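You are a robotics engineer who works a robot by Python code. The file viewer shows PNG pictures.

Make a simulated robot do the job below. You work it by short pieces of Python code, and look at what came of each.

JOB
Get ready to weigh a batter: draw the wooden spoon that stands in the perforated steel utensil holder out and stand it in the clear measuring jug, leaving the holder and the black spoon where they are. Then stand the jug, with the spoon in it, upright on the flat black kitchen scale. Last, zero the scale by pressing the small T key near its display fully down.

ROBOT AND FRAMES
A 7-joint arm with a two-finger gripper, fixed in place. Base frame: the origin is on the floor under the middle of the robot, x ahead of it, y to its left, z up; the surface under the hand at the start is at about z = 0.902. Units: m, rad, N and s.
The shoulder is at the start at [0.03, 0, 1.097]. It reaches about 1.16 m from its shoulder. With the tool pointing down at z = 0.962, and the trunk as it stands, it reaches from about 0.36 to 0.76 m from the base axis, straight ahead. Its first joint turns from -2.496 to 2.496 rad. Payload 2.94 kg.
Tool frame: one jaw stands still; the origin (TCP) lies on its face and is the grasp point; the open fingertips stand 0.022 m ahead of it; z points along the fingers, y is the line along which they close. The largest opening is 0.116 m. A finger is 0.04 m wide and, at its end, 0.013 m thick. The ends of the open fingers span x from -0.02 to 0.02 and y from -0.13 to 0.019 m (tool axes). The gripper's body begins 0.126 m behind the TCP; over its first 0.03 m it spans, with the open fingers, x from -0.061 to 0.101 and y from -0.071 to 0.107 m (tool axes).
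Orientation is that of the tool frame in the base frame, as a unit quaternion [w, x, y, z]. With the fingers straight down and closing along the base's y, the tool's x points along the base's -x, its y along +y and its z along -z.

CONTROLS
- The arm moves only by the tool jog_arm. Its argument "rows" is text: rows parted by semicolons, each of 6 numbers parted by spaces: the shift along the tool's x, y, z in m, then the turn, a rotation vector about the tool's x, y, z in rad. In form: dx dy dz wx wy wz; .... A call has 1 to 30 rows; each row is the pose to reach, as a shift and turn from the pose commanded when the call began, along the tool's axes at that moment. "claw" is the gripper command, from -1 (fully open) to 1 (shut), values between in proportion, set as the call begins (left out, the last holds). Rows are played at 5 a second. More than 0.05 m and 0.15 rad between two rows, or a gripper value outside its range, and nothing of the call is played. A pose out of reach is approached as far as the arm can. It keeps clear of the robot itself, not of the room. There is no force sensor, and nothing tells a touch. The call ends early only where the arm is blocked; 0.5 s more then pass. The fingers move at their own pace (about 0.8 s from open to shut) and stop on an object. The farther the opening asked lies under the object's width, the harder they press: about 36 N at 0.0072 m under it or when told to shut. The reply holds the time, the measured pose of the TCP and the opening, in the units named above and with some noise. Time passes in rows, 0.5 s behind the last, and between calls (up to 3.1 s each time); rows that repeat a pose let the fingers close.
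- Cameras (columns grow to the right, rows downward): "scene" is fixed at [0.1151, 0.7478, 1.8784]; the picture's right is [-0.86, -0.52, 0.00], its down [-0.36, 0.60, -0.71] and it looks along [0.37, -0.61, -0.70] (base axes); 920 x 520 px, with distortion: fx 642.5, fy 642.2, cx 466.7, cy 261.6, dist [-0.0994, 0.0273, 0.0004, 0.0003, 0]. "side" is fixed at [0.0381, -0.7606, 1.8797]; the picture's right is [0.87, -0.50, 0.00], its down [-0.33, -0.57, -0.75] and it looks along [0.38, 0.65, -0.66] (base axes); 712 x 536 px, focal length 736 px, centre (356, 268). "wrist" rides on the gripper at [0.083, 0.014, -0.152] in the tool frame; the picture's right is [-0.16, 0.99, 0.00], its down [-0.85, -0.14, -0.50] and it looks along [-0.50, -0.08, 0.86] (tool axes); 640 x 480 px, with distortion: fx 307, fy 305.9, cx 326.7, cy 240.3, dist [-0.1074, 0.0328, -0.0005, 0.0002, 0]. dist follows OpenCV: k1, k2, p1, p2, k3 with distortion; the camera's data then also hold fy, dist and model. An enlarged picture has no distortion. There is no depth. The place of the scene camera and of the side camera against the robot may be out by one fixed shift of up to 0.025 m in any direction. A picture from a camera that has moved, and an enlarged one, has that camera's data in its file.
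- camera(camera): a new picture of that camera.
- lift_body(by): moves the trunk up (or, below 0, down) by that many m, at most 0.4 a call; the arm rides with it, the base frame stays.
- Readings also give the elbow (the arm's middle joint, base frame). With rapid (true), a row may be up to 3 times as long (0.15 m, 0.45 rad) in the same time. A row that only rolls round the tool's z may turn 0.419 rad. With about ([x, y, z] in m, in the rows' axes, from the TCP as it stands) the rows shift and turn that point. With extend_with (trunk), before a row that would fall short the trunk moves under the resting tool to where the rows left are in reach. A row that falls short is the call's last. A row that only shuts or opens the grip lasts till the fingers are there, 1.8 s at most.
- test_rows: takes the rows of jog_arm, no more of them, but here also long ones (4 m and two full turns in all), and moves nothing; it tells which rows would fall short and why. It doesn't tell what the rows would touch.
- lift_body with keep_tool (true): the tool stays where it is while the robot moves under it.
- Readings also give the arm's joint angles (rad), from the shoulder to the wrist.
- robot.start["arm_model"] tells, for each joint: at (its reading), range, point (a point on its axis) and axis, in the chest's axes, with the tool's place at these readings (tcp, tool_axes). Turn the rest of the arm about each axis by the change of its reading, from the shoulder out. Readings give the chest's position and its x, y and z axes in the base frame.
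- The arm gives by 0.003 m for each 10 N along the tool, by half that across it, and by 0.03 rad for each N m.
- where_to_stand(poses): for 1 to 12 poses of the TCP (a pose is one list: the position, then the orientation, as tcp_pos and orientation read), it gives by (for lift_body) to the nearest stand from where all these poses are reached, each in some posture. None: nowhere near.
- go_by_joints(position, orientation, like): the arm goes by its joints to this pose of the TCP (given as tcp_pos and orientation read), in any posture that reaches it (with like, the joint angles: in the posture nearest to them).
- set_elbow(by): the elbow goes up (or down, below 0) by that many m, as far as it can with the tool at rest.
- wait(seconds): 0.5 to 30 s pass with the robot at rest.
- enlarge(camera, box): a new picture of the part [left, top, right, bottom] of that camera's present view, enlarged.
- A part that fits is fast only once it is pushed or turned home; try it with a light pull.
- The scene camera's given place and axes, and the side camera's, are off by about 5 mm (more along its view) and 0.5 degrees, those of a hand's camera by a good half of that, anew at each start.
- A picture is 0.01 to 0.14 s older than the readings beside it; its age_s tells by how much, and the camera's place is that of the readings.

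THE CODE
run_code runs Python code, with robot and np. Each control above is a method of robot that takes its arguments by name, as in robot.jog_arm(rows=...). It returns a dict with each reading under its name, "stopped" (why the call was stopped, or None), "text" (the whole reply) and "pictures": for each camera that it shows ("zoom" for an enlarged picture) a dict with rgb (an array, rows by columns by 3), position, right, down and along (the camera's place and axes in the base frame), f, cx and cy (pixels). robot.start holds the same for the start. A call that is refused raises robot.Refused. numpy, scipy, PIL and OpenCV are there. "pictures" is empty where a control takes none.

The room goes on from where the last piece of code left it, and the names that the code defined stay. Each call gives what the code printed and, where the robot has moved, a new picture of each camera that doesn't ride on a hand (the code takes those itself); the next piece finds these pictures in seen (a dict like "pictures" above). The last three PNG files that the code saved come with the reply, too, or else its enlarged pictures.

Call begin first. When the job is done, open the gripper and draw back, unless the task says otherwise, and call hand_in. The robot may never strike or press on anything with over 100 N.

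Request:
begin()

```text
The code runs in /workdir/runs/start0.
t: 0.0
tcp_pos: [0.4879, -0.1737, 1.2116]
orientation: [-0.001, 0.0, 1.0, -0.001]
opening: 0.116
joint angles: [0.173, 0.122, 0.154, 0.335, -0.288, 0.475, -0.243]
elbow: [0.277, -0.1209, 1.5951]
trunk travel left (down, up): [-0.275, 0.215]
chest position: [0.0019, -0.0007, 1.181]
chest axes: [[1.0, 0.0004, -0.0015], [-0.0004, 1.0, 0.0007], [0.0015, -0.0007, 1.0]]
at 0 s; pictures: scene, side
```

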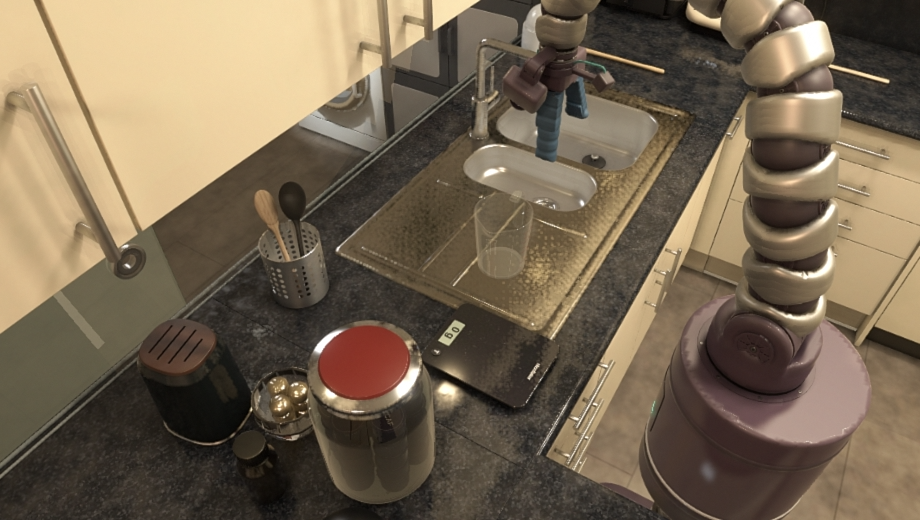

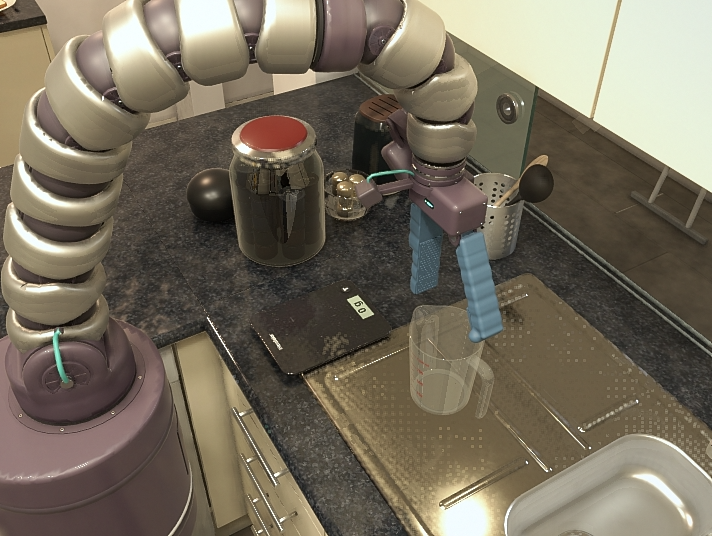

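```python
import json
from PIL import Image
print({k:(v if k not in('pictures',) else list(v.keys())) for k,v in robot.start.items()})
for c,p in robot.start['pictures'].items():
    print(c,{k:v for k,v in p.items() if k!='rgb'})
r=robot.camera(camera='wrist')
print({k:v for k,v in r['pictures']['wrist'].items() if k!='rgb'})
Image.fromarray(r['pictures']['wrist']['rgb']).save('w.png')
r=robot.enlarge(camera='scene',box=[220,160,380,320]); Image.fromarray(r['pictures']['zoom']['rgb']).save('a.png')
print({k:v for k,v in r['pictures']['zoom'].items() if k!='rgb'}, r['pictures']['zoom']['rgb'].shape)
r=robot.enlarge(camera='side',box=[240,260,520,440]); Image.fromarray(r['pictures']['zoom']['rgb']).save('b.png')
```

```text
{'stopped': None, 'text': 't: 0.0\ntcp_pos: [0.4879, -0.1737, 1.2116]\norientation: [-0.001, 0.0, 1.0, -0.001]\nopening: 0.116\njoint angles: [0.173, 0.122, 0.154, 0.335, -0.288, 0.475, -0.243]\nelbow: [0.277, -0.1209, 1.5951]\ntrunk travel left (down, up): [-0.275, 0.215]\nchest position: [0.0019, -0.0007, 1.181]\nchest axes: [[1.0, 0.0004, -0.0015], [-0.0004, 1.0, 0.0007], [0.0015, -0.0007, 1.0]]', 't': 0.0, 'tcp_pos': [0.4879, -0.1737, 1.2116], 'orientation': [-0.001, 0.0, 1.0, -0.001], 'opening': 0.116, 'joint angles': [0.173, 0.122, 0.154, 0.335, -0.288, 0.475, -0.243], 'elbow': [0.277, -0.1209, 1.5951], 'trunk travel left (down, up)': [-0.275, 0.215], 'chest position': [0.0019, -0.0007, 1.181], 'chest axes': [[1.0, 0.0004, -0.0015], [-0.0004, 1.0, 0.0007], [0.0015, -0.0007, 1.0]], 'pictures': ['scene', 'wrist', 'side'], 'arm_model': {'at': [0.17209, 0.12287, 0.15341, 0.33493, -0.2885, 0.47438, -0.24243], 'range': [[-2.46091, 2.46091], [-0.41888, 0.64577], [-0.62832, 0.62832], [-0.29671, 0.64577], [-2.86234, 2.86234], [-0.68068, 0.68068], [-3.00197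, 3.00197]], 'point': [[0.0284, 0.0007, -0.084], [0.0526, -0.0034, 0.1349], [0.0987, -0.0219, 0.2614], [0.2747, -0.1206, 0.4157], [0.3402, -0.1368, 0.4057], [0.4829, -0.1721, 0.2967], [0.483, -0.1721, 0.2367]], 'axis': [[0.0015, -0.0007, -1.0], [0.5138, 2.9557, -0.0012], [1.8393, -0.3201, -0.7173], [1.0799, 3.6833, 1.1256], [0.9605, -0.2372, -0.1454], [0.7191, 2.9125, -0.0004], [0.0019, -0.0006, -1.0]], 'slides': [False, False, False, False, False, False, False], 'tcp': [0.4834, -0.1722, 0.0337], 'tool_axes': [[-1.0, -0.0003, -0.0019], [-0.0003, 1.0, -0.0006], [0.0019, -0.0006, -1.0]]}}
scene {'position': array([0.1151, 0.7478, 1.8784]), 'right': array([-0.8568, -0.5156,  0.    ]), 'down': array([-0.3616,  0.6009, -0.7129]), 'along': array([ 0.3676, -0.6108, -0.7013]), 'f': 642.5, 'cx': 466.7, 'cy': 261.6, 'fy': 642.2, 'dist': array([-0.0994,  0.0273,  0.0004,  0.0003,  0.    ]), 'model': 'radial', 'age_s': 0.093}
wrist {'position': array([ 0.4043, -0.1591,  1.3633]), 'right': array([0.1638, 0.9865, 0.001 ]), 'down': array([ 0.8531, -0.1422,  0.5021]), 'along': array([ 0.4955, -0.0813, -0.8648]), 'f': 307.0, 'cx': 326.7, 'cy': 240.3, 'fy': 305.9, 'dist': array([-0.1074,  0.0328, -0.0005,  0.0002,  0.    ]), 'model': 'radial', 'age_s': 0.071}
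side {'position': array([ 0.0381, -0.7606,  1.8797]), 'right': array([ 0.8667, -0.4988,  0.    ]), 'down': array([-0.3279, -0.5697, -0.7536]), 'along': array([ 0.3759,  0.6532, -0.6573]), 'f': 736.3, 'cx': 356.0, 'cy': 268.0, 'age_s': 0.071}
{'position': array([ 0.4043, -0.1591,  1.3633]), 'right': array([0.1638, 0.9865, 0.001 ]), 'down': array([ 0.8531, -0.1422,  0.5021]), 'along': array([ 0.4955, -0.0813, -0.8648]), 'f': 307.0, 'cx': 326.7, 'cy': 240.3, 'fy': 305.9, 'dist': array([-0.1074,  0.0328, -0.0005,  0.0002,  0.    ]), 'model': 'radial', 'age_s': 0.071}
{'position': array([0.1151, 0.7478, 1.8784]), 'right': array([-0.8568, -0.5156,  0.    ]), 'down': array([-0.3616,  0.6009, -0.7129]), 'along': array([ 0.3676, -0.6108, -0.7013]), 'f': 2042.0, 'cx': 997.0, 'cy': 328.8, 'age_s': 0.093} (518, 920, 3)
at 0 s; pictures: w.png, a.png, b.png
```

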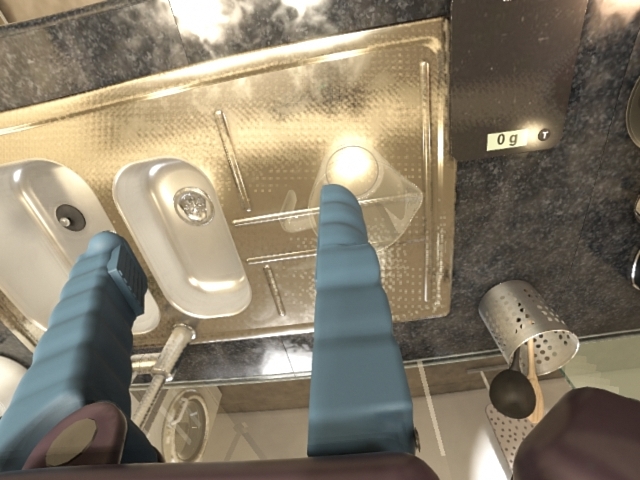

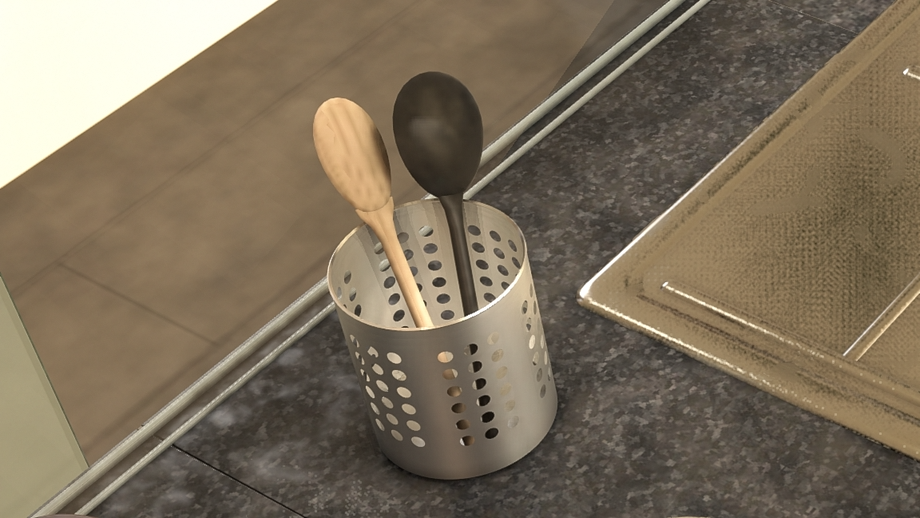

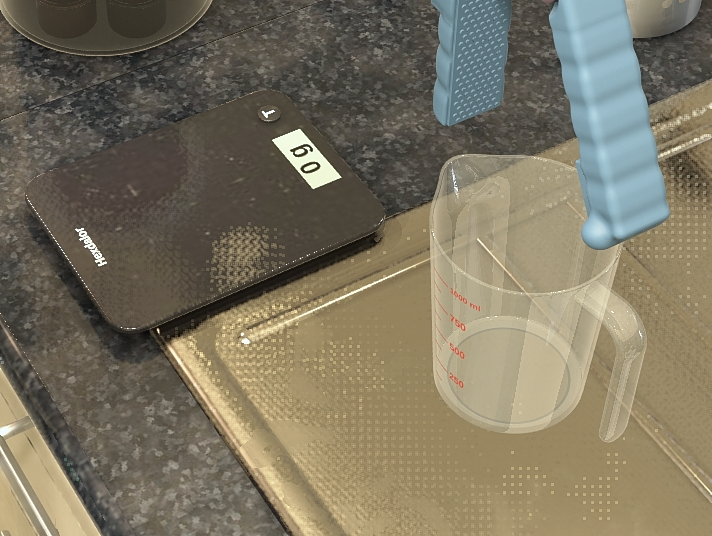

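```python
import cv2
from scipy.spatial.transform import Rotation as Rot
from scipy.optimize import least_squares
def ray(p,u,v):
    f=p['f'];fy=p.get('fy',f)
    if 'dist' in p and p['dist'] is not None:
        K=np.array([[f,0,p['cx']],[0,fy,p['cy']],[0,0,1.]])
        x,y=cv2.undistortPointsIter(np.array([[[u,v]]],float),K,np.array(p['dist'],float),None,None,(3,100,1e-9))[0,0]
    else: x,y=(u-p['cx'])/f,(v-p['cy'])/fy
    d=x*np.array(p['right'])+y*np.array(p['down'])+np.array(p['along'])
    return np.array(p['position']),d/np.linalg.norm(d)
def onz(p,u,v,z):
    o,d=ray(p,u,v); return o+d*(z-o[2])/d[2]
def proj(p,X):
    X=np.atleast_2d(X)-np.array(p['position'])
    z=X@p['along'];x=X@p['right']/z;y=X@p['down']/z
    if 'dist' in p and p['dist'] is not None:
        k1,k2,p1,p2,k3=p['dist'];r2=x*x+y*y;s=1+k1*r2+k2*r2**2+k3*r2**3
        x,y=x*s+2*p1*x*y+p2*(r2+2*x*x),y*s+p1*(r2+2*y*y)+2*p2*x*y
    return np.stack([p['f']*x+p['cx'],p.get('fy',p['f'])*y+p['cy']],1)
def tri(obs):
    A=np.zeros((3,3));b=np.zeros(3);rs=[ray(*o) for o in obs]
    for o,d in rs:
        M=np.eye(3)-np.outer(d,d);A+=M;b+=M@o
    X=np.linalg.solve(A,b)
    return X,[round(float(np.linalg.norm(np.cross(X-o,d))),4) for o,d in rs]
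P={}
def zoom(name,cam,box):
    r=robot.enlarge(camera=cam,box=box);p=r['pictures']['zoom'];P[name]=p;Image.fromarray(p['rgb']).save(name+'.png');return p
def snap(name,cam='wrist'):
    r=robot.camera(camera=cam);p=r['pictures'][cam];P[name]=p;Image.fromarray(p['rgb']).save(name+'.png');return p
np.set_printoptions(precision=4,suppress=True)
zoom('s1','side',[440,130,600,270])
zoom('c1','scene',[410,170,600,420])
zoom('w1','wrist',[450,260,620,440])
```

```text
at 0 s; pictures: s1.png, c1.png, w1.png
```

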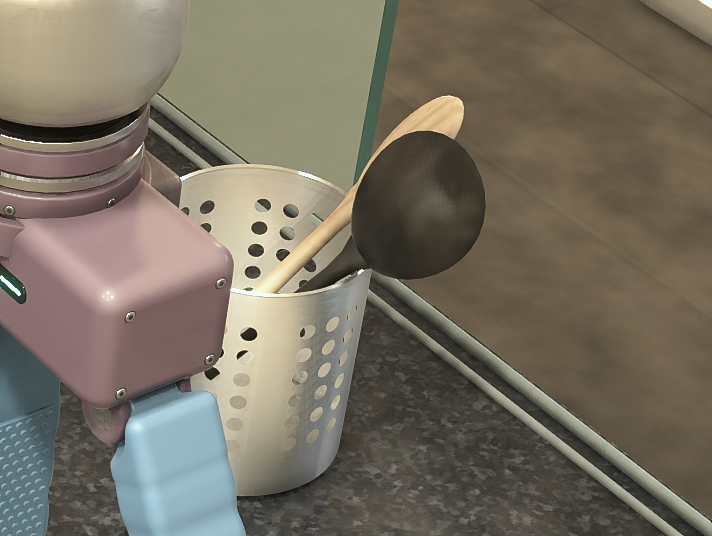

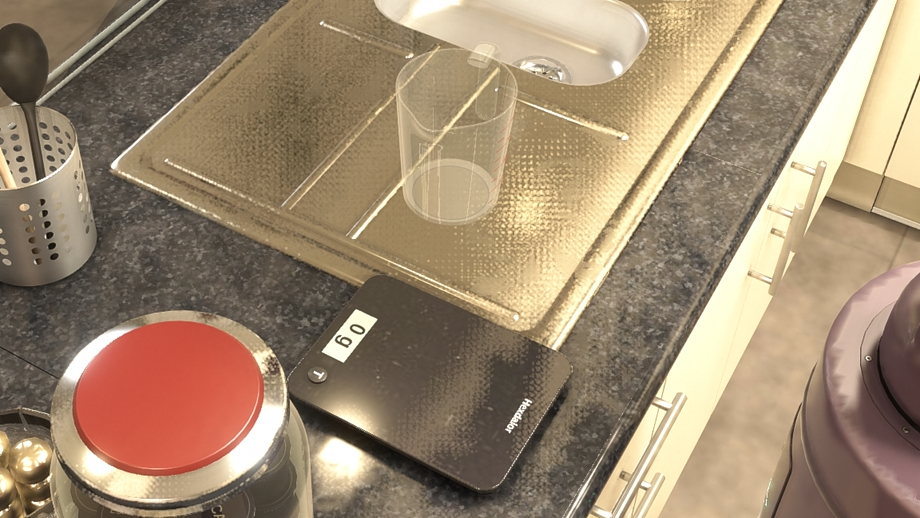

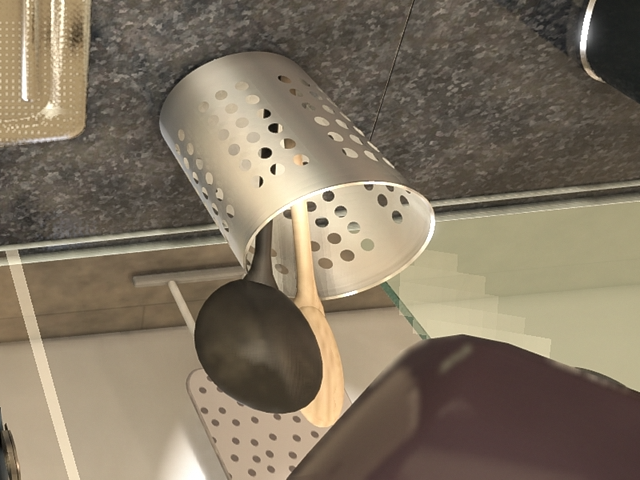

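```python
zoom('c2','scene',[220,160,380,320]); zoom('s2','side',[240,260,520,440]); zoom('w2','wrist',[430,0,620,170])
print('wood tip',tri([(P['c2'],332,98),(P['s1'],459,98),(P['w1'],325,427)]))
print('wood neck',tri([(P['c2'],376,212),(P['w1'],309,305)]))
print('black bowl ctr',tri([(P['c2'],438,133),(P['s1'],418,204),(P['w1'],259,346)]))
print('T',tri([(P['c1'],317,374),(P['s2'],268,114)]))
print('disp',tri([(P['c1'],349,335),(P['s2'],307,159)]))
```

```text
wood tip (array([0.9704, 0.1111, 1.1032]), [0.0021, 0.0027, 0.0031])
wood neck (array([0.9368, 0.129 , 1.0399]), [0.0014, 0.0014])
black bowl ctr (array([0.9219, 0.0783, 1.074 ]), [0.0018, 0.003, 0.0035])
T (array([0.5403, 0.1491, 0.9209]), [0.0024, 0.0024])
disp (array([0.5415, 0.0939, 0.9187]), [0.0015, 0.0015])
at 0 s; pictures: c2.png, s2.png, w2.png
```

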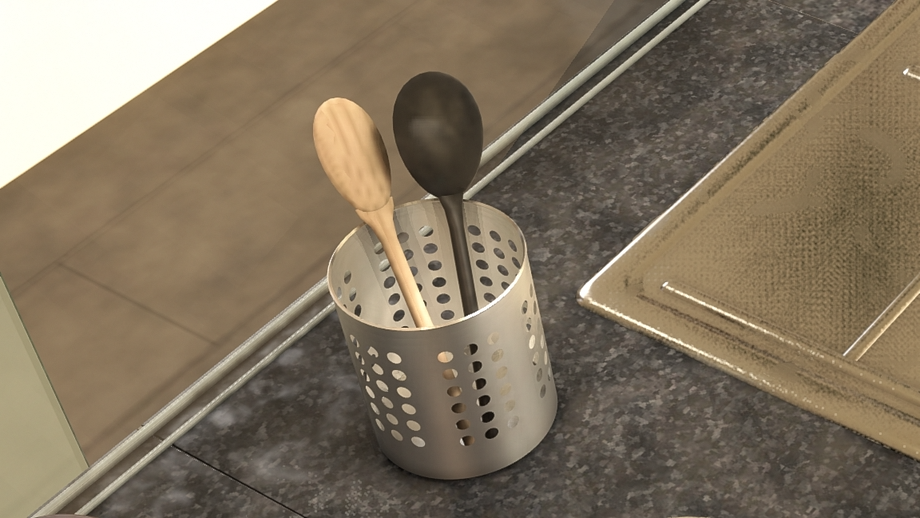

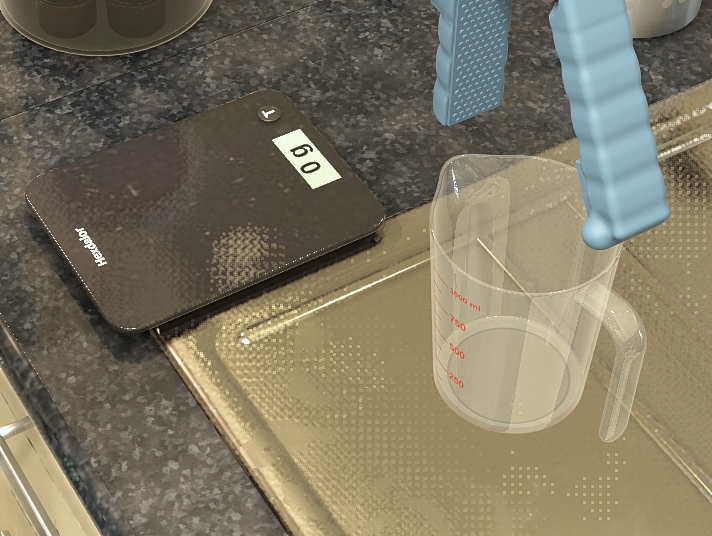

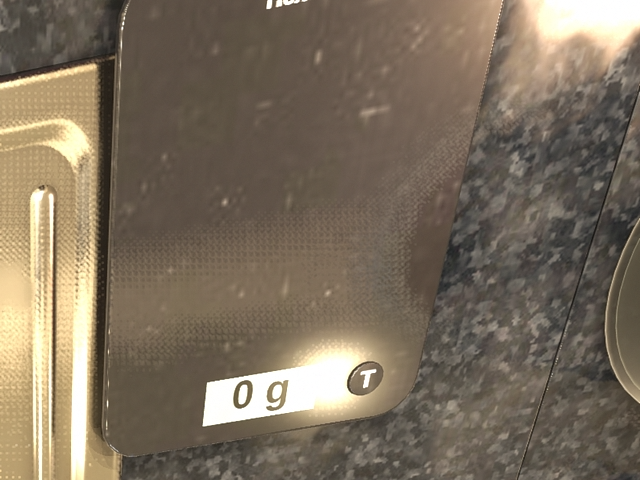

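```python
print('T',tri([(P['c1'],317,374),(P['s2'],268,114),(P['w2'],365,378)]), onz(P['w2'],365,378,0.92))
def fitcircle(obs,x0):
    def res(x):
        r=[]
        for p,pts in obs:
            for u,v in pts:
                X=onz(p,u,v,x[2]); r.append(np.hypot(X[0]-x[0],X[1]-x[1])-x[3])
        return r
    s=least_squares(res,x0);return s.x,np.abs(s.fun).max()
print('holder rim',fitcircle([(P['c2'],[(328,275),(345,314),(400,330),(470,316),(515,285),(527,250),(505,213),(420,200),(350,233)]),
 (P['s1'],[(185,177),(250,165),(320,178),(345,193),(340,281),(280,294),(235,290)]),
 (P['w1'],[(246,262),(265,220),(320,187),(380,182),(425,200),(435,225),(410,265),(350,294)])],[.88,.15,1.03,.05]))
print('jug rim',fitcircle([(P['c1'],[(396,85),(410,60),(455,46),(500,60),(517,85),(505,112),(475,124)]),
 (P['s2'],[(431,225),(450,265),(490,287),(535,294),(580,285),(612,262),(560,163),(530,156)])],[.55,-.12,1.05,.05]))
print('jug base',fitcircle([(P['c1'],[(403,193),(420,216),(455,224),(485,215),(499,195)]),
 (P['s2'],[(436,385),(460,418),(510,433),(560,418),(583,385)])],[.55,-.12,.91,.05]))
print('spout',tri([(P['c1'],427,145),(P['s2'],452,158)]))
sc=robot.start['pictures']['scene'];sd=robot.start['pictures']['side'];wr=robot.start['pictures']['wrist']
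for uv in [(0,330),(150,225),(300,122),(470,5)]:
    print(uv,[onz(sc,*uv,z) for z in (1.3,1.35,1.4,1.45)])
for uv in [(470,33),(590,118),(711,195)]:
    print(uv,[onz(sd,*uv,z) for z in (1.3,1.35,1.4,1.45)])
zoom('c3','scene',[0,0,520,340]);zoom('s3','side',[380,0,712,300]);zoom('w3','wrist',[260,120,440,280])
```

```text
T (array([0.5387, 0.1473, 0.9189]), [0.0048, 0.0022, 0.0052]) [0.5338 0.1423 0.92  ]
holder rim (array([0.8818, 0.1426, 1.0343, 0.0595]), np.float64(0.008137641046286108))
jug rim (array([ 0.5604, -0.1375,  1.049 ,  0.0591]), np.float64(0.0016321780767748068))
jug base (array([ 0.5604, -0.1364,  0.9057,  0.0503]), np.float64(0.0014533950936657172))
spout (array([ 0.5537, -0.06  ,  1.0379]), [0.0046, 0.0046])
(0, 330) [array([0.8426, 0.6373, 1.3   ]), array([0.7797, 0.6468, 1.35  ]), array([0.7169, 0.6564, 1.4   ]), array([0.654 , 0.6659, 1.45  ])]
(150, 225) [array([0.8356, 0.4098, 1.3   ]), array([0.7733, 0.439 , 1.35  ]), array([0.711 , 0.4682, 1.4   ]), array([0.6488, 0.4974, 1.45  ])]
(300, 122) [array([0.8291, 0.1023, 1.3   ]), array([0.7673, 0.1581, 1.35  ]), array([0.7056, 0.2139, 1.4   ]), array([0.6439, 0.2697, 1.45  ])]
(470, 5) [array([ 0.8315, -0.4567,  1.3   ]), array([ 0.7696, -0.3526,  1.35  ]), array([ 0.7076, -0.2484,  1.4   ]), array([ 0.6457, -0.1443,  1.45  ])]
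(470, 33) [array([0.8932, 0.2934, 1.3   ]), array([0.8194, 0.2025, 1.35  ]), array([0.7457, 0.1116, 1.4   ]), array([0.6719, 0.0207, 1.45  ])]
(590, 118) [array([ 0.8645, -0.0578,  1.3   ]), array([ 0.7932, -0.1184,  1.35  ]), array([ 0.7219, -0.179 ,  1.4   ]), array([ 0.6506, -0.2397,  1.45  ])]
(711, 195) [array([ 0.8603, -0.2937,  1.3   ]), array([ 0.7894, -0.334 ,  1.35  ]), array([ 0.7185, -0.3743,  1.4   ]), array([ 0.6475, -0.4145,  1.45  ])]
at 0 s; pictures: c3.png, s3.png, w3.png
```

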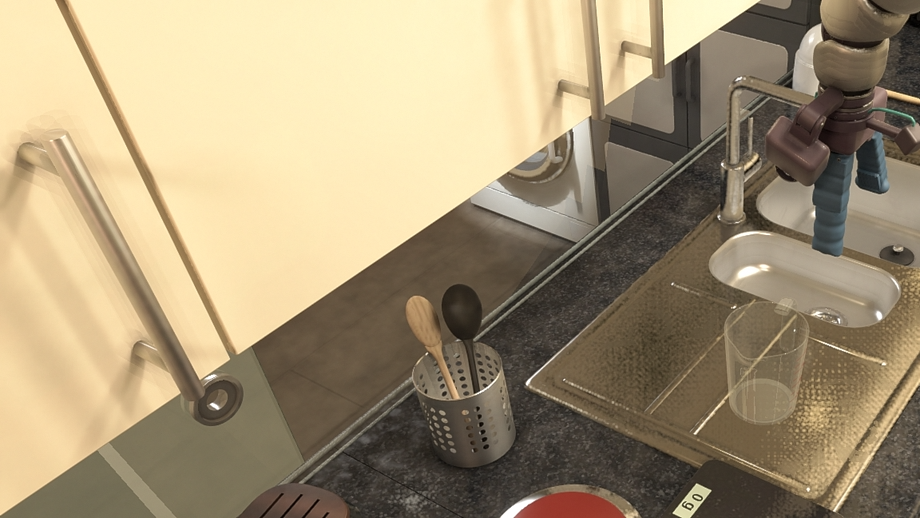

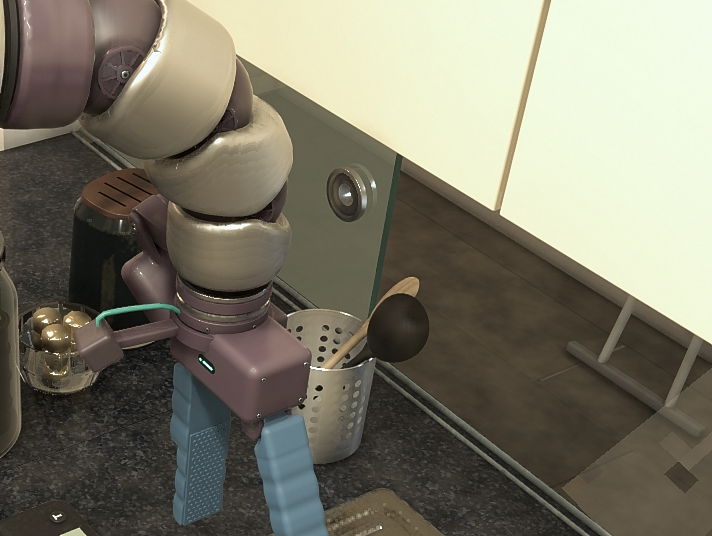

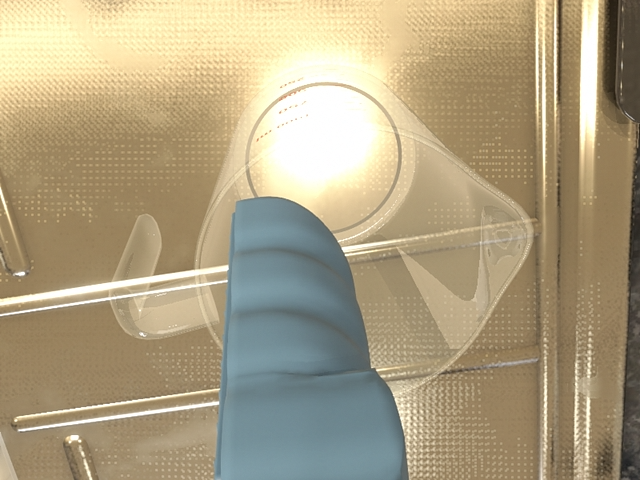

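```python
S={'last':robot.start}
def q2R(q): return Rot.from_quat([q[1],q[2],q[3],q[0]]).as_matrix()
def R2q(R):
    q=Rot.from_matrix(R).as_quat();return [float(q[3]),float(q[0]),float(q[1]),float(q[2])]
def cur():
    r=S['last'];return np.array(r['tcp_pos']),q2R(r['orientation'])
R0=np.diag([-1.,1,-1])
def ori(yaw=0,pitch=0,roll=0):
    # pitch: fingers lifted from straight down toward heading yaw (deg); roll about the tool z
    return Rot.from_euler('z',yaw,degrees=True).as_matrix()@Rot.from_euler('y',-pitch,degrees=True).as_matrix()@R0@Rot.from_euler('z',roll,degrees=True).as_matrix()
def mkrows(wps,step=0.03,astep=0.1):
    p0,Rc=cur();rows=[];pa,Ra=p0,Rc
    for pb,Rb in wps:
        pb=np.array(pb,float); Rb=Ra if Rb is None else Rb
        w=Rot.from_matrix(Ra.T@Rb).as_rotvec()
        n=max(1,int(np.ceil(max(np.linalg.norm(pb-pa)/step,np.linalg.norm(w)/astep))))
        for i in range(1,n+1):
            p=pa+(pb-pa)*i/n;R=Ra@Rot.from_rotvec(w*i/n).as_matrix()
            rows.append(np.r_[Rc.T@(p-p0),Rot.from_matrix(Rc.T@R).as_rotvec()])
        pa,Ra=pb,Rb
    return rows
def txt(rows): return '; '.join(' '.join('%.5f'%v for v in r) for r in rows)
def show(r):
    print('t',r.get('t'),'pos',r['tcp_pos'],'q',r['orientation'],'open',r['opening'],'stopped',r['stopped'],'\n  joints',r['joint angles'],'elbow',r['elbow'],'trunk',r.get('trunk travel left (down, up)'))
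def go(wps,step=0.03,astep=0.1,claw=None,verbose=True,**kw):
    rows=mkrows(wps,step,astep); assert len(rows)<=30,len(rows)
    a=dict(rows=txt(rows),**kw)
    if claw is not None:a['claw']=claw
    r=robot.jog_arm(**a);S['last']=r
    if verbose:show(r)
    return r
def test(wps,step=0.1,astep=0.3):
    r=robot.test_rows(rows=txt(mkrows(wps,step,astep)));print(r['text']);return r
test([([0.55,-0.1,1.25],ori(0,50))])
test([([0.55,-0.1,1.25],ori(0,50)),([0.7,0.1,1.2],ori(0,60)),([0.95,0.12,1.08],ori(0,60))])
for pit in (40,50,60,75,90):
    print(pit,robot.where_to_stand(poses=[[0.95,0.12,1.08]+R2q(ori(10,pit)),[0.97,0.12,1.22]+R2q(ori(10,pit))])['text'])
```

```text
every row is in reach
every row is in reach
40 by: None
50 by: 0.2
60 by: 0.2
75 by: 0.0
90 by: 0.0
at 0 s; pictures: scene, side
```

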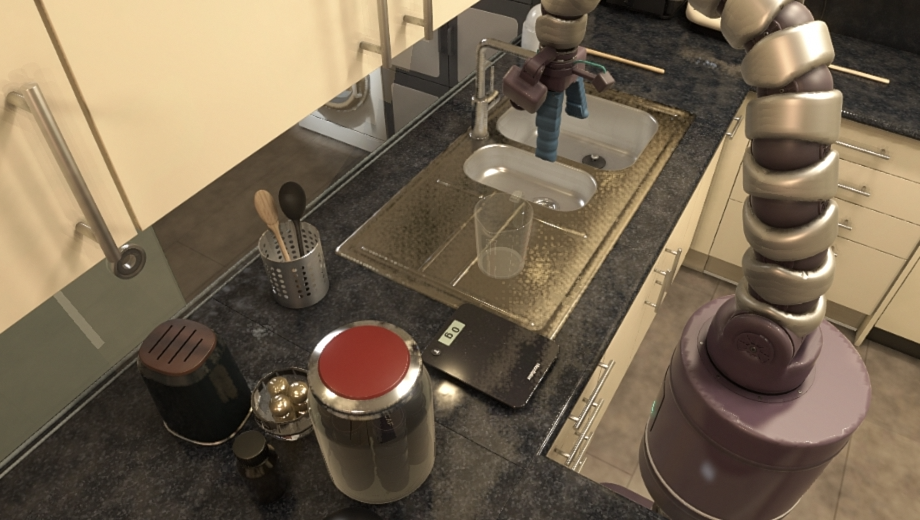

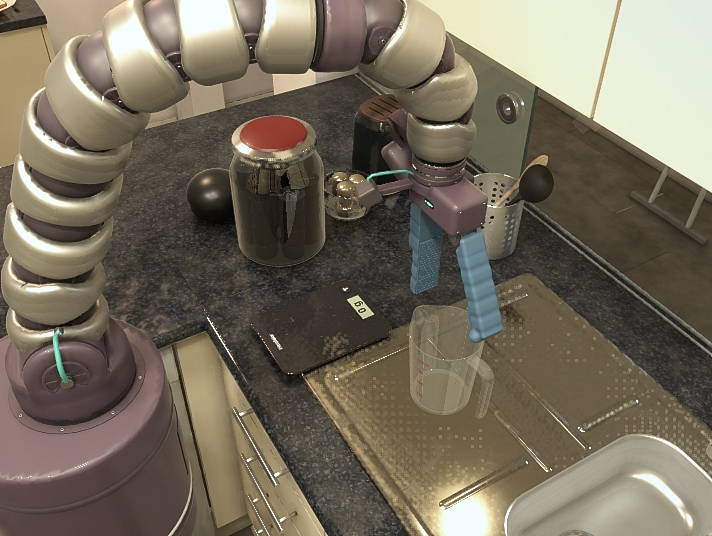

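```python
go([([0.55,-0.1,1.25],ori(0,45))])
snap('w4')
```

```text
t 2.6 pos [0.547, -0.1009, 1.2513] q [0.382, 0.0, 0.924, 0.001] open 0.116 stopped None 
  joints [0.293, -0.024, 0.166, 0.572, -0.298, 0.061, -0.126] elbow [0.1496, -0.0966, 1.5984] trunk [-0.275, 0.215]
at 3 s; pictures: scene, side, w4.png
```

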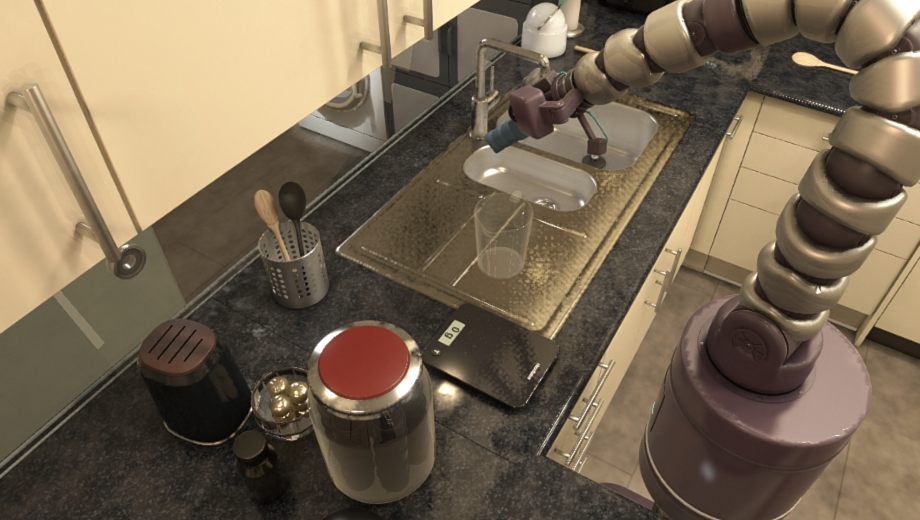

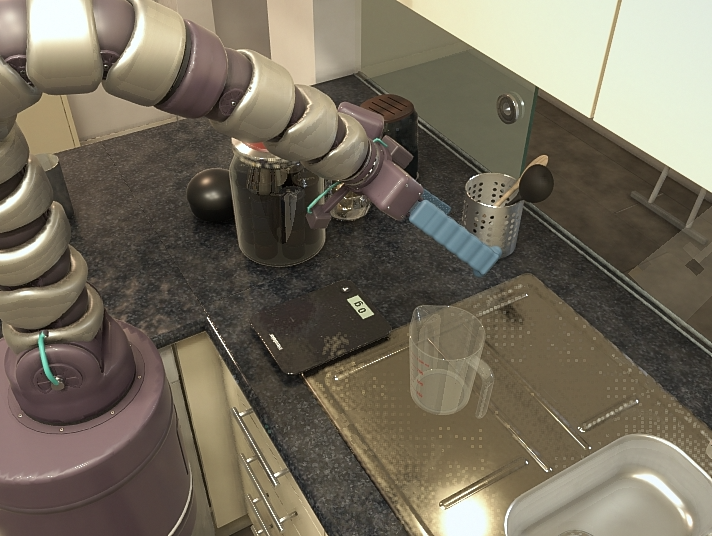

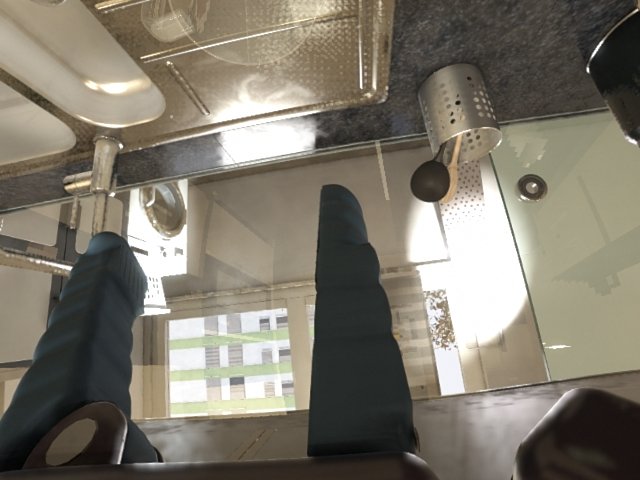

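```python
p=P['w4'];print(p['position'])
for uv in [(200,175),(300,155),(400,137),(560,116)]: print('counter back',onz(p,*uv,0.905))
def onx(p,u,v,x):
    o,d=ray(p,u,v); return o+d*(x-o[0])/d[0]
for uv in [(180,420),(300,410),(450,395),(600,375)]: print('cup back',onx(p,*uv,1.02))
print('knob',tri([(p,532,187),(sd,511,107),(sc,128,261)]))
am=robot.start['arm_model']
def fk(q,chest=None):
    T=np.eye(4);pts=[]
    for i in range(7):
        pt=np.array(am['point'][i]);ax=np.array(am['axis'][i])
        pts.append((T@np.r_[pt,1])[:3])
        R=Rot.from_rotvec(ax*(q[i]-am['at'][i])).as_matrix();Ti=np.eye(4);Ti[:3,:3]=R;Ti[:3,3]=pt-R@pt;T=T@Ti
    pts.append((T@np.r_[am['tcp'],1])[:3])
    c=np.array(S['last']['chest position'] if chest is None else chest)
    return np.array(pts)+c,T[:3,:3]@np.array(am['tool_axes']).T
print(fk(S['last']['joint angles']))
go([([0.55,-0.05,1.27],ori(0,70))])
snap('w5')
```

```text
[ 0.3799 -0.0892  1.3003]
counter back [ 1.0317 -0.4447  0.905 ]
counter back [ 1.0231 -0.1834  0.905 ]
counter back [1.0153 0.0556 0.905 ]
counter back [1.0224 0.441  0.905 ]
cup back [ 1.02   -0.4957  1.4672]
cup back [ 1.02   -0.2376  1.4627]
cup back [1.02   0.0539 1.4647]
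cup back [1.02   0.3418 1.467 ]
knob (array([1.089 , 0.3606, 1.0547]), [0.0061, 0.0035, 0.0036])
(array([[ 0.0291, -0.0003,  1.0977],
       [ 0.0526, -0.0073,  1.3166],
       [ 0.04  , -0.0143,  1.4517],
       [ 0.121 , -0.1144,  1.6707],
       [ 0.1773, -0.1162,  1.6321],
       [ 0.2621, -0.1097,  1.4701],
       [ 0.3047, -0.1098,  1.4279],
       [ 0.4489, -0.1103,  1.285 ]]), array([[-0.7041,  0.0019,  0.7101],
       [ 0.0002,  1.    , -0.0026],
       [-0.7101, -0.0017, -0.7041]]))
t 3.7 pos [0.5486, -0.0774, 1.2584] q [0.471, -0.001, 0.882, 0.001] open 0.116 stopped None 
  joints [0.326, -0.045, 0.15, 0.641, -0.298, -0.072, -0.113] elbow [0.1347, -0.0841, 1.5864] trunk [-0.275, 0.215]
at 4 s; pictures: scene, side, w5.png
```

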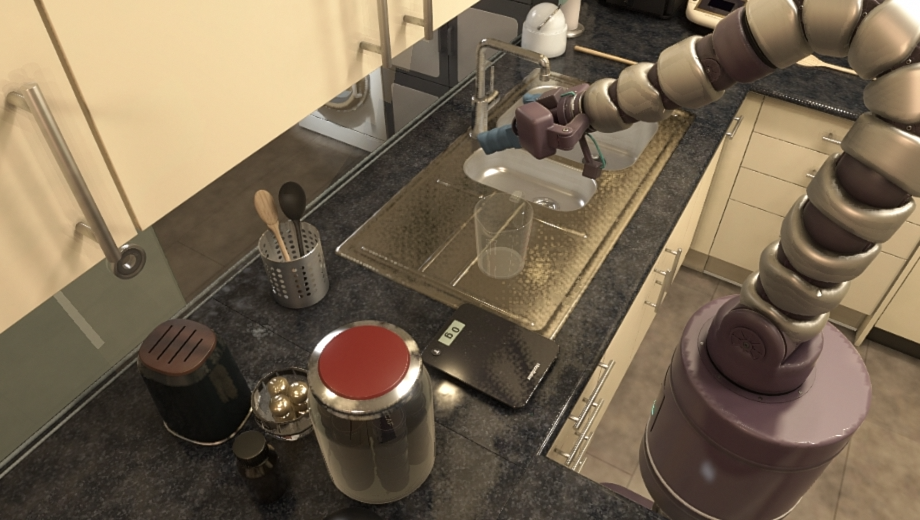

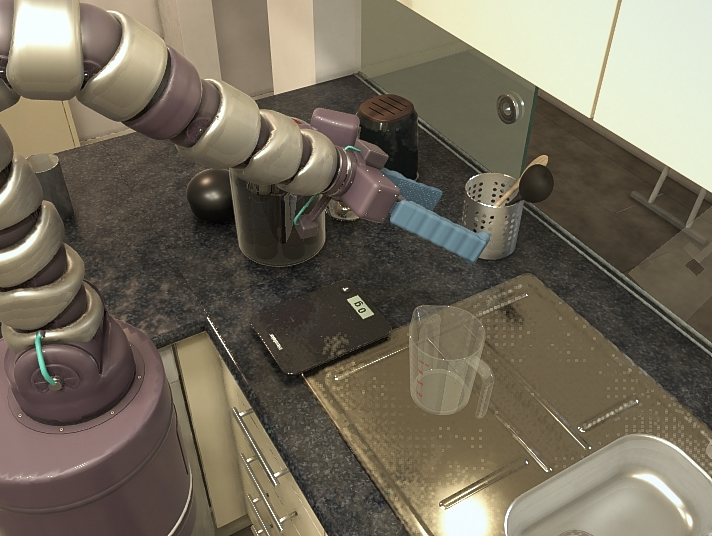

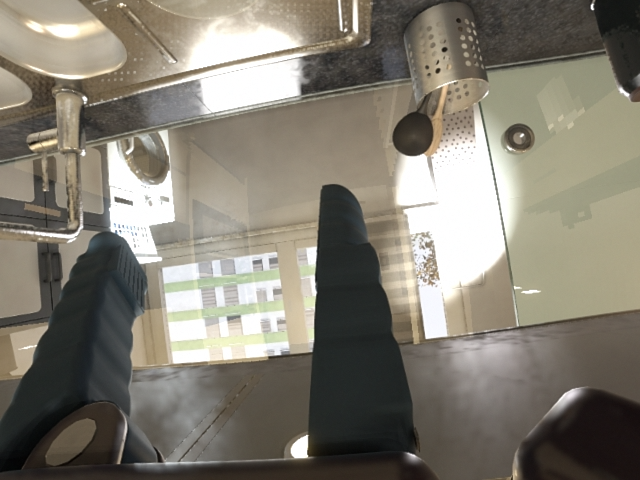

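```python
LOG=[([0.173,0.122,0.154,0.335,-0.288,0.475,-0.243],[0.4879,-0.1737,1.2116],[0.277,-0.1209,1.5951],1.181),
([0.293,-0.024,0.166,0.572,-0.298,0.061,-0.126],[0.547,-0.1009,1.2513],[0.1496,-0.0966,1.5984],1.181),
([0.326,-0.045,0.15,0.641,-0.298,-0.072,-0.113],[0.5486,-0.0774,1.2584],[0.1347,-0.0841,1.5864],1.181)]
def rz(a):return np.array([[np.cos(a),-np.sin(a),0],[np.sin(a),np.cos(a),0],[0,0,1]])
def ry(a):return np.array([[np.cos(a),0,np.sin(a)],[0,1,0],[-np.sin(a),0,np.cos(a)]])
def rx(a):return np.array([[1,0,0],[0,np.cos(a),-np.sin(a)],[0,np.sin(a),np.cos(a)]])
def fk2(q,L,ch):
    a0,d2,a1,d3,a2,d4,a3,a4,d6,a5,a6=L
    p=np.array([0.0284,0.0007,-0.084])+ch;R=rz(-q[0]);pts=[p]
    for l,M in [(a0,ry(q[1])),(d2,ry(q[1])),(d2,ry(q[1])),(a1,rx(q[2])),(d3,rx(q[2])),(a2,ry(q[3])),(d4,ry(q[3])),(d4,ry(q[3])),(d4,ry(q[3])),(a3,rz(q[4])),(a4,ry(q[5])),(d6,ry(q[5])),(d6,ry(q[5])),(a5,rz(q[6])),(a6,np.eye(3))]:
        p=p+l*R[:,2];pts.append(p);R=R@M
    return np.array(pts),R
pts,R=fk2(am['at'],[.07]*11,np.zeros(3));print(R)
print(np.array(am['point']))
print(pts)
zoom('w6','wrist',[370,0,510,170])
```

```text
[[-1.     -0.0003  0.0001]
 [-0.0003  1.      0.0003]
 [-0.0001  0.0003 -1.    ]]
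[[ 0.0284  0.0007 -0.084 ]
 [ 0.0526 -0.0034  0.1349]
 [ 0.0987 -0.0219  0.2614]
 [ 0.2747 -0.1206  0.4157]
 [ 0.3402 -0.1368  0.4057]
 [ 0.4829 -0.1721  0.2967]
 [ 0.483  -0.1721  0.2367]]
[[ 0.0284  0.0007 -0.084 ]
 [ 0.0284  0.0007 -0.014 ]
 [ 0.0369 -0.0008  0.0555]
 [ 0.0536 -0.0037  0.1234]
 [ 0.0785 -0.008   0.1887]
 [ 0.1012 -0.0228  0.2532]
 [ 0.1213 -0.0478  0.3154]
 [ 0.1614 -0.075   0.3659]
 [ 0.2171 -0.1015  0.3991]
 [ 0.2821 -0.1243  0.4112]
 [ 0.3493 -0.1409  0.4009]
 [ 0.4166 -0.1575  0.3906]
 [ 0.4718 -0.1711  0.3498]
 [ 0.5028 -0.1788  0.2875]
 [ 0.5028 -0.1788  0.2175]
 [ 0.5029 -0.1787  0.1475]]
at 4 s; pictures: w6.png
```

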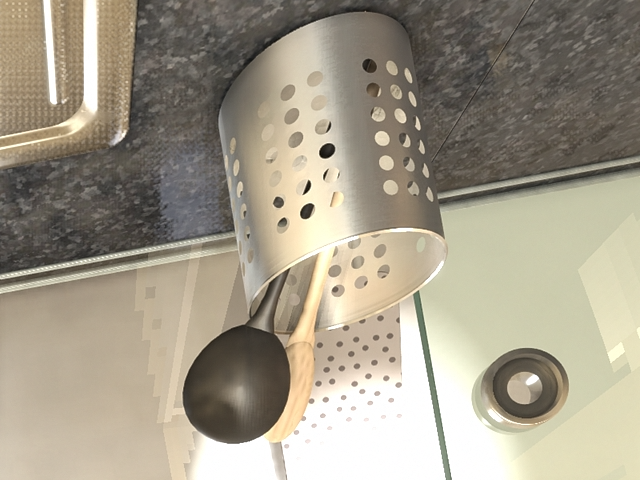

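```python
def res(L):
    pts,_=fk2(am['at'],L,np.zeros(3))
    r=list((pts[[3,5,9,10,13,14]]-np.array(am['point'])[1:]).ravel())+list(pts[15]-am['tcp'])
    for q,t,e,cz in LOG:
        pts,_=fk2(q,L,np.array([0.0019,-0.0007,cz]));r+=list(.5*(pts[15]-t))+list(.5*(pts[9]-e))
    return np.r_[r,1e-3*(np.array(L)-.065)]
s=least_squares(res,[.07]*11);LL=s.x;print(LL,np.abs(s.fun).max())
lo=np.array(am['range'])[:,0];hi=np.array(am['range'])[:,1]
def ik(p,R,cz=1.181,q0=None,w=1e-2):
    q0=np.clip(np.array(S['last']['joint angles'] if q0 is None else q0,float),lo+1e-4,hi-1e-4)
    ch=np.array([0.0019,-0.0007,cz])
    def f(q):
        pts,Rq=fk2(q,LL,ch);return np.r_[pts[-1]-p,.3*Rot.from_matrix(R.T@Rq).as_rotvec(),w*.1*(q-q0)*np.array([1,3,2,4,1,3,1])]
    s=least_squares(f,q0,bounds=(lo,hi));return s.x,np.linalg.norm(s.fun[:6]),fk2(s.x,LL,ch)[0]
def cupclear(pts):
    # distance of arm centre line from the cupboard (x>0.59 incl. handles, z>1.46)
    d=[]
    for a,b in zip(pts[:-1],pts[1:]):
        for t in np.linspace(0,1,5):
            x=a+(b-a)*t; d.append(np.hypot(max(0,0.59-x[0]),max(0,1.46-x[2])))
    return min(d)
for cz in (1.181,1.08,0.98):
  for pit in (55,65,75,85):
    o=[]
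    for p_ in ([0.953,0.12,1.08],[0.96,0.12,1.23]):
        q,e,pts=ik(np.array(p_),ori(8,pit),cz,q0=[-.1,.3,0,.3,0,0,0]);o.append((round(e,3),round(cupclear(pts),3)))
    print(cz,pit,o)
test([([0.68,0.15,1.22],ori(0,55))])
```

```text
[0.0881 0.0667 0.0685 0.0677 0.0678 0.0681 0.0681 0.0635 0.0669 0.0602
 0.2042] 0.0015882699616144857
1.181 55 [(np.float64(0.0), np.float64(0.141)), (np.float64(0.0), np.float64(0.041))]
1.181 65 [(np.float64(0.0), np.float64(0.16)), (np.float64(0.0), np.float64(0.068))]
1.181 75 [(np.float64(0.0), np.float64(0.182)), (np.float64(0.0), np.float64(0.103))]
1.181 85 [(np.float64(0.0), np.float64(0.212)), (np.float64(0.0), np.float64(0.135))]
1.08 55 [(np.float64(0.0), np.float64(0.173)), (np.float64(0.009), np.float64(0.07))]
1.08 65 [(np.float64(0.0), np.float64(0.195)), (np.float64(0.0), np.float64(0.093))]
1.08 75 [(np.float64(0.0), np.float64(0.214)), (np.float64(0.0), np.float64(0.129))]
1.08 85 [(np.float64(0.0), np.float64(0.239)), (np.float64(0.0), np.float64(0.166))]
0.98 55 [(np.float64(0.0), np.float64(0.201)), (np.float64(0.041), np.float64(0.103))]
0.98 65 [(np.float64(0.0), np.float64(0.227)), (np.float64(0.008), np.float64(0.119))]
0.98 75 [(np.float64(0.0), np.float64(0.255)), (np.float64(0.0), np.float64(0.153))]
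0.98 85 [(np.float64(0.0), np.float64(0.277)), (np.float64(0.0), np.float64(0.194))]
every row is in reach
at 4 s; pictures: scene, side
```

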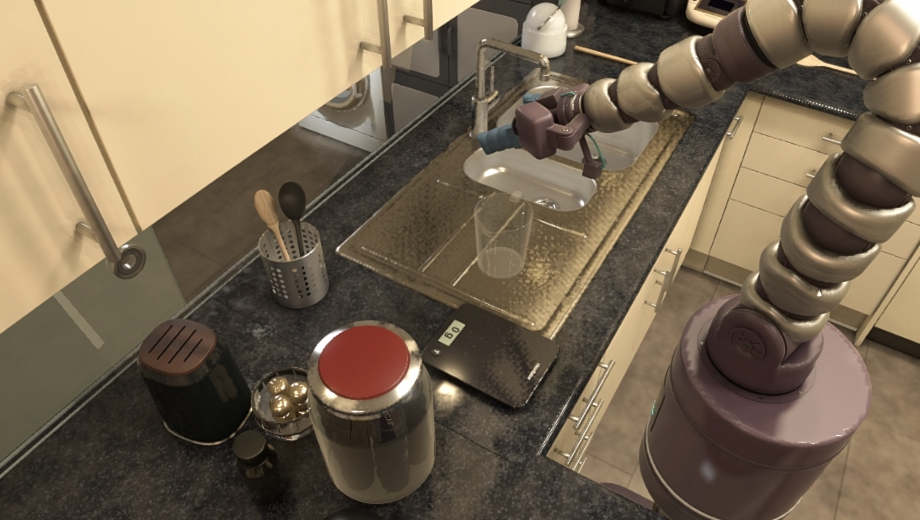

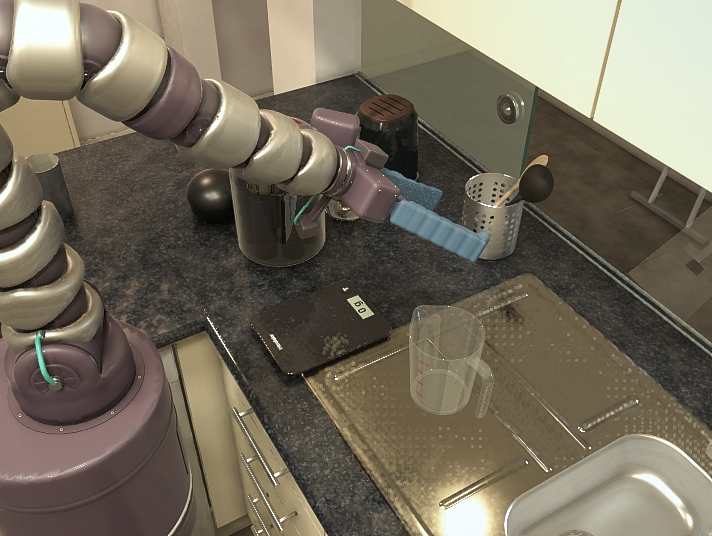

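```python
print('jar lid',tri([(sc,364,362),(sd,274,132)]), onz(sc,307,375,1.13),onz(sc,422,360,1.13))
print('knife block',tri([(sc,177,347),(sd,387,107)]))
q,e,pts=ik(np.array([0.78,0.10,1.2]),ori(0,55));print(q,e,cupclear(pts));
go([([0.66,-0.02,1.23],ori(0,55)),([0.78,0.10,1.2],ori(0,55))])
snap('w7')
uv=proj(P['w7'],[0.92,0.12,1.04])[0];print(uv)
zoom('w8','wrist',[int(uv[0]-90),int(uv[1]-75),int(uv[0]+90),int(uv[1]+75)])
```

```text
jar lid (array([0.5092, 0.3664, 1.1626]), [0.0005, 0.0005]) [0.5832 0.4095 1.13  ] [0.4583 0.3024 1.13  ]
knife block (array([0.8199, 0.4593, 1.087 ]), [0.0019, 0.0019])
[-0.0385  0.1827 -0.198   0.418   0.1506 -0.0104  0.2667] 1.7549205113907088e-05 0.1038996354159451
t 7.0 pos [0.7813, 0.1002, 1.2018] q [0.461, 0.001, 0.887, 0.0] open 0.116 stopped None 
  joints [-0.038, 0.18, -0.199, 0.419, 0.131, -0.009, 0.291] elbow [0.3452, 0.1005, 1.5117] trunk [-0.275, 0.215]
[338.2514  96.9277]
at 7 s; pictures: scene, side, w7.png, w8.png
```

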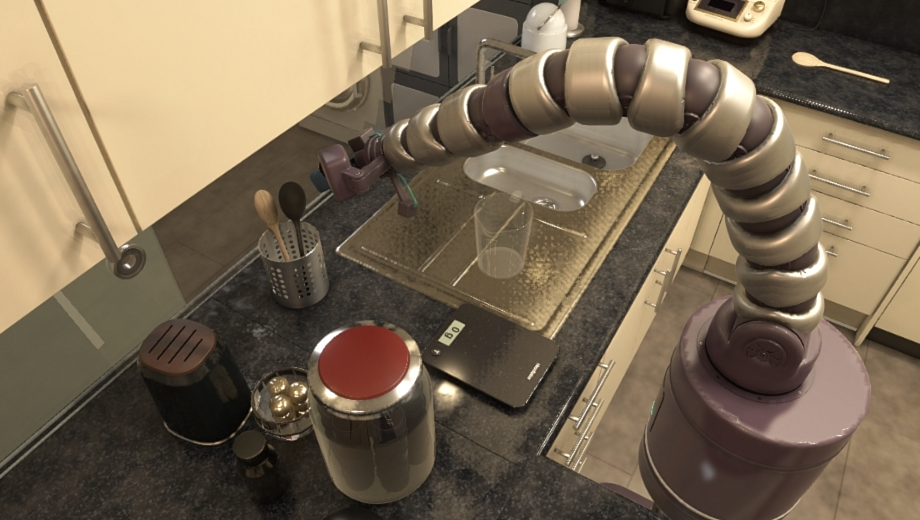

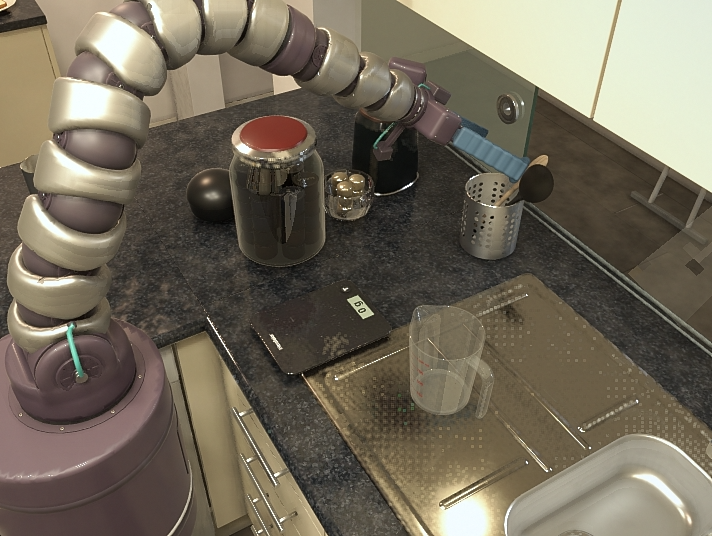

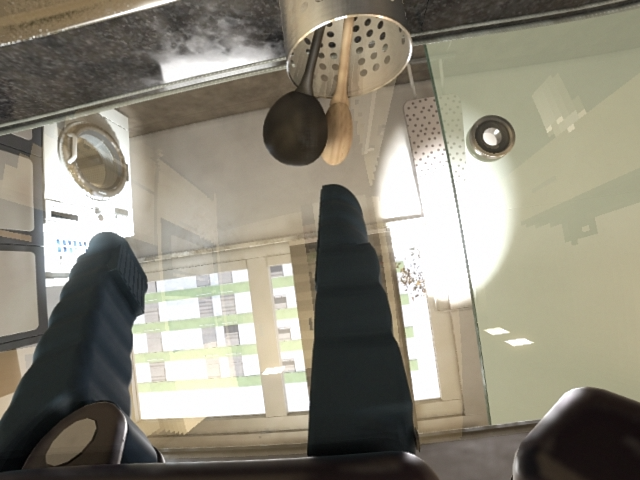

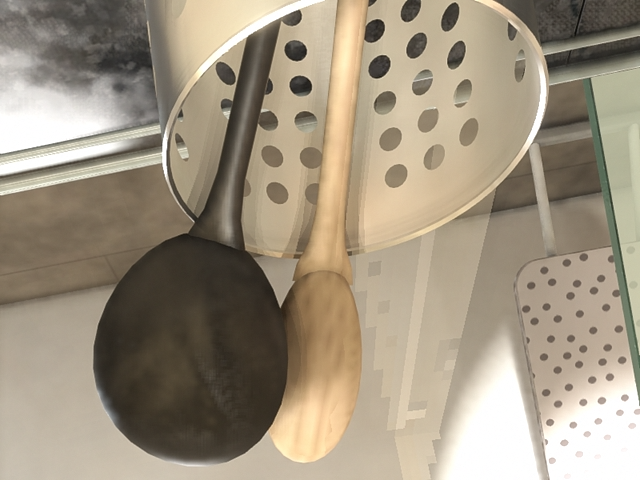

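```python
def zat(name,cam,X,h):
    p={'wrist':None,'scene':sc,'side':sd}[cam] or robot.camera(camera='wrist')['pictures']['wrist']
    uv=proj(p,X)[0];H,W=p['rgb'].shape[:2]
    b=[max(0,int(uv[0]-h*W/H)),max(0,int(uv[1]-h)),min(W,int(uv[0]+h*W/H)),min(H,int(uv[1]+h))]
    return zoom(name,cam,b)
q,e,pts=ik(np.array([0.80,0.22,1.2]),ori(-15,55));print(q,e,cupclear(pts));print(pts[8:])
go([([0.80,0.22,1.2],ori(-15,55))])
zat('w9','wrist',[0.93,0.11,1.04],75)
zat('s4','side',[0.93,0.11,1.06],45)
zat('c4','scene',[0.93,0.11,1.06],45)
```

```text
[-0.0546  0.2682 -0.367   0.2458 -0.4826  0.2329  1.3312] 1.6867842285564473e-05 0.09277422142446634
[[0.3056 0.1695 1.4628]
 [0.3624 0.2064 1.4558]
 [0.4204 0.2349 1.4344]
 [0.4746 0.2614 1.4145]
 [0.5334 0.2759 1.386 ]
 [0.5908 0.276  1.3517]
 [0.6384 0.2633 1.3171]
 [0.8    0.22   1.2   ]]
t 8.5 pos [0.8001, 0.218, 1.2005] q [0.458, 0.118, 0.879, -0.061] open 0.116 stopped None 
  joints [0.387, 0.267, -0.611, 0.124, -0.176, 0.309, 1.239] elbow [0.3638, 0.1764, 1.4241] trunk [-0.275, 0.215]
at 9 s; pictures: scene, side, w9.png, s4.png, c4.png
```

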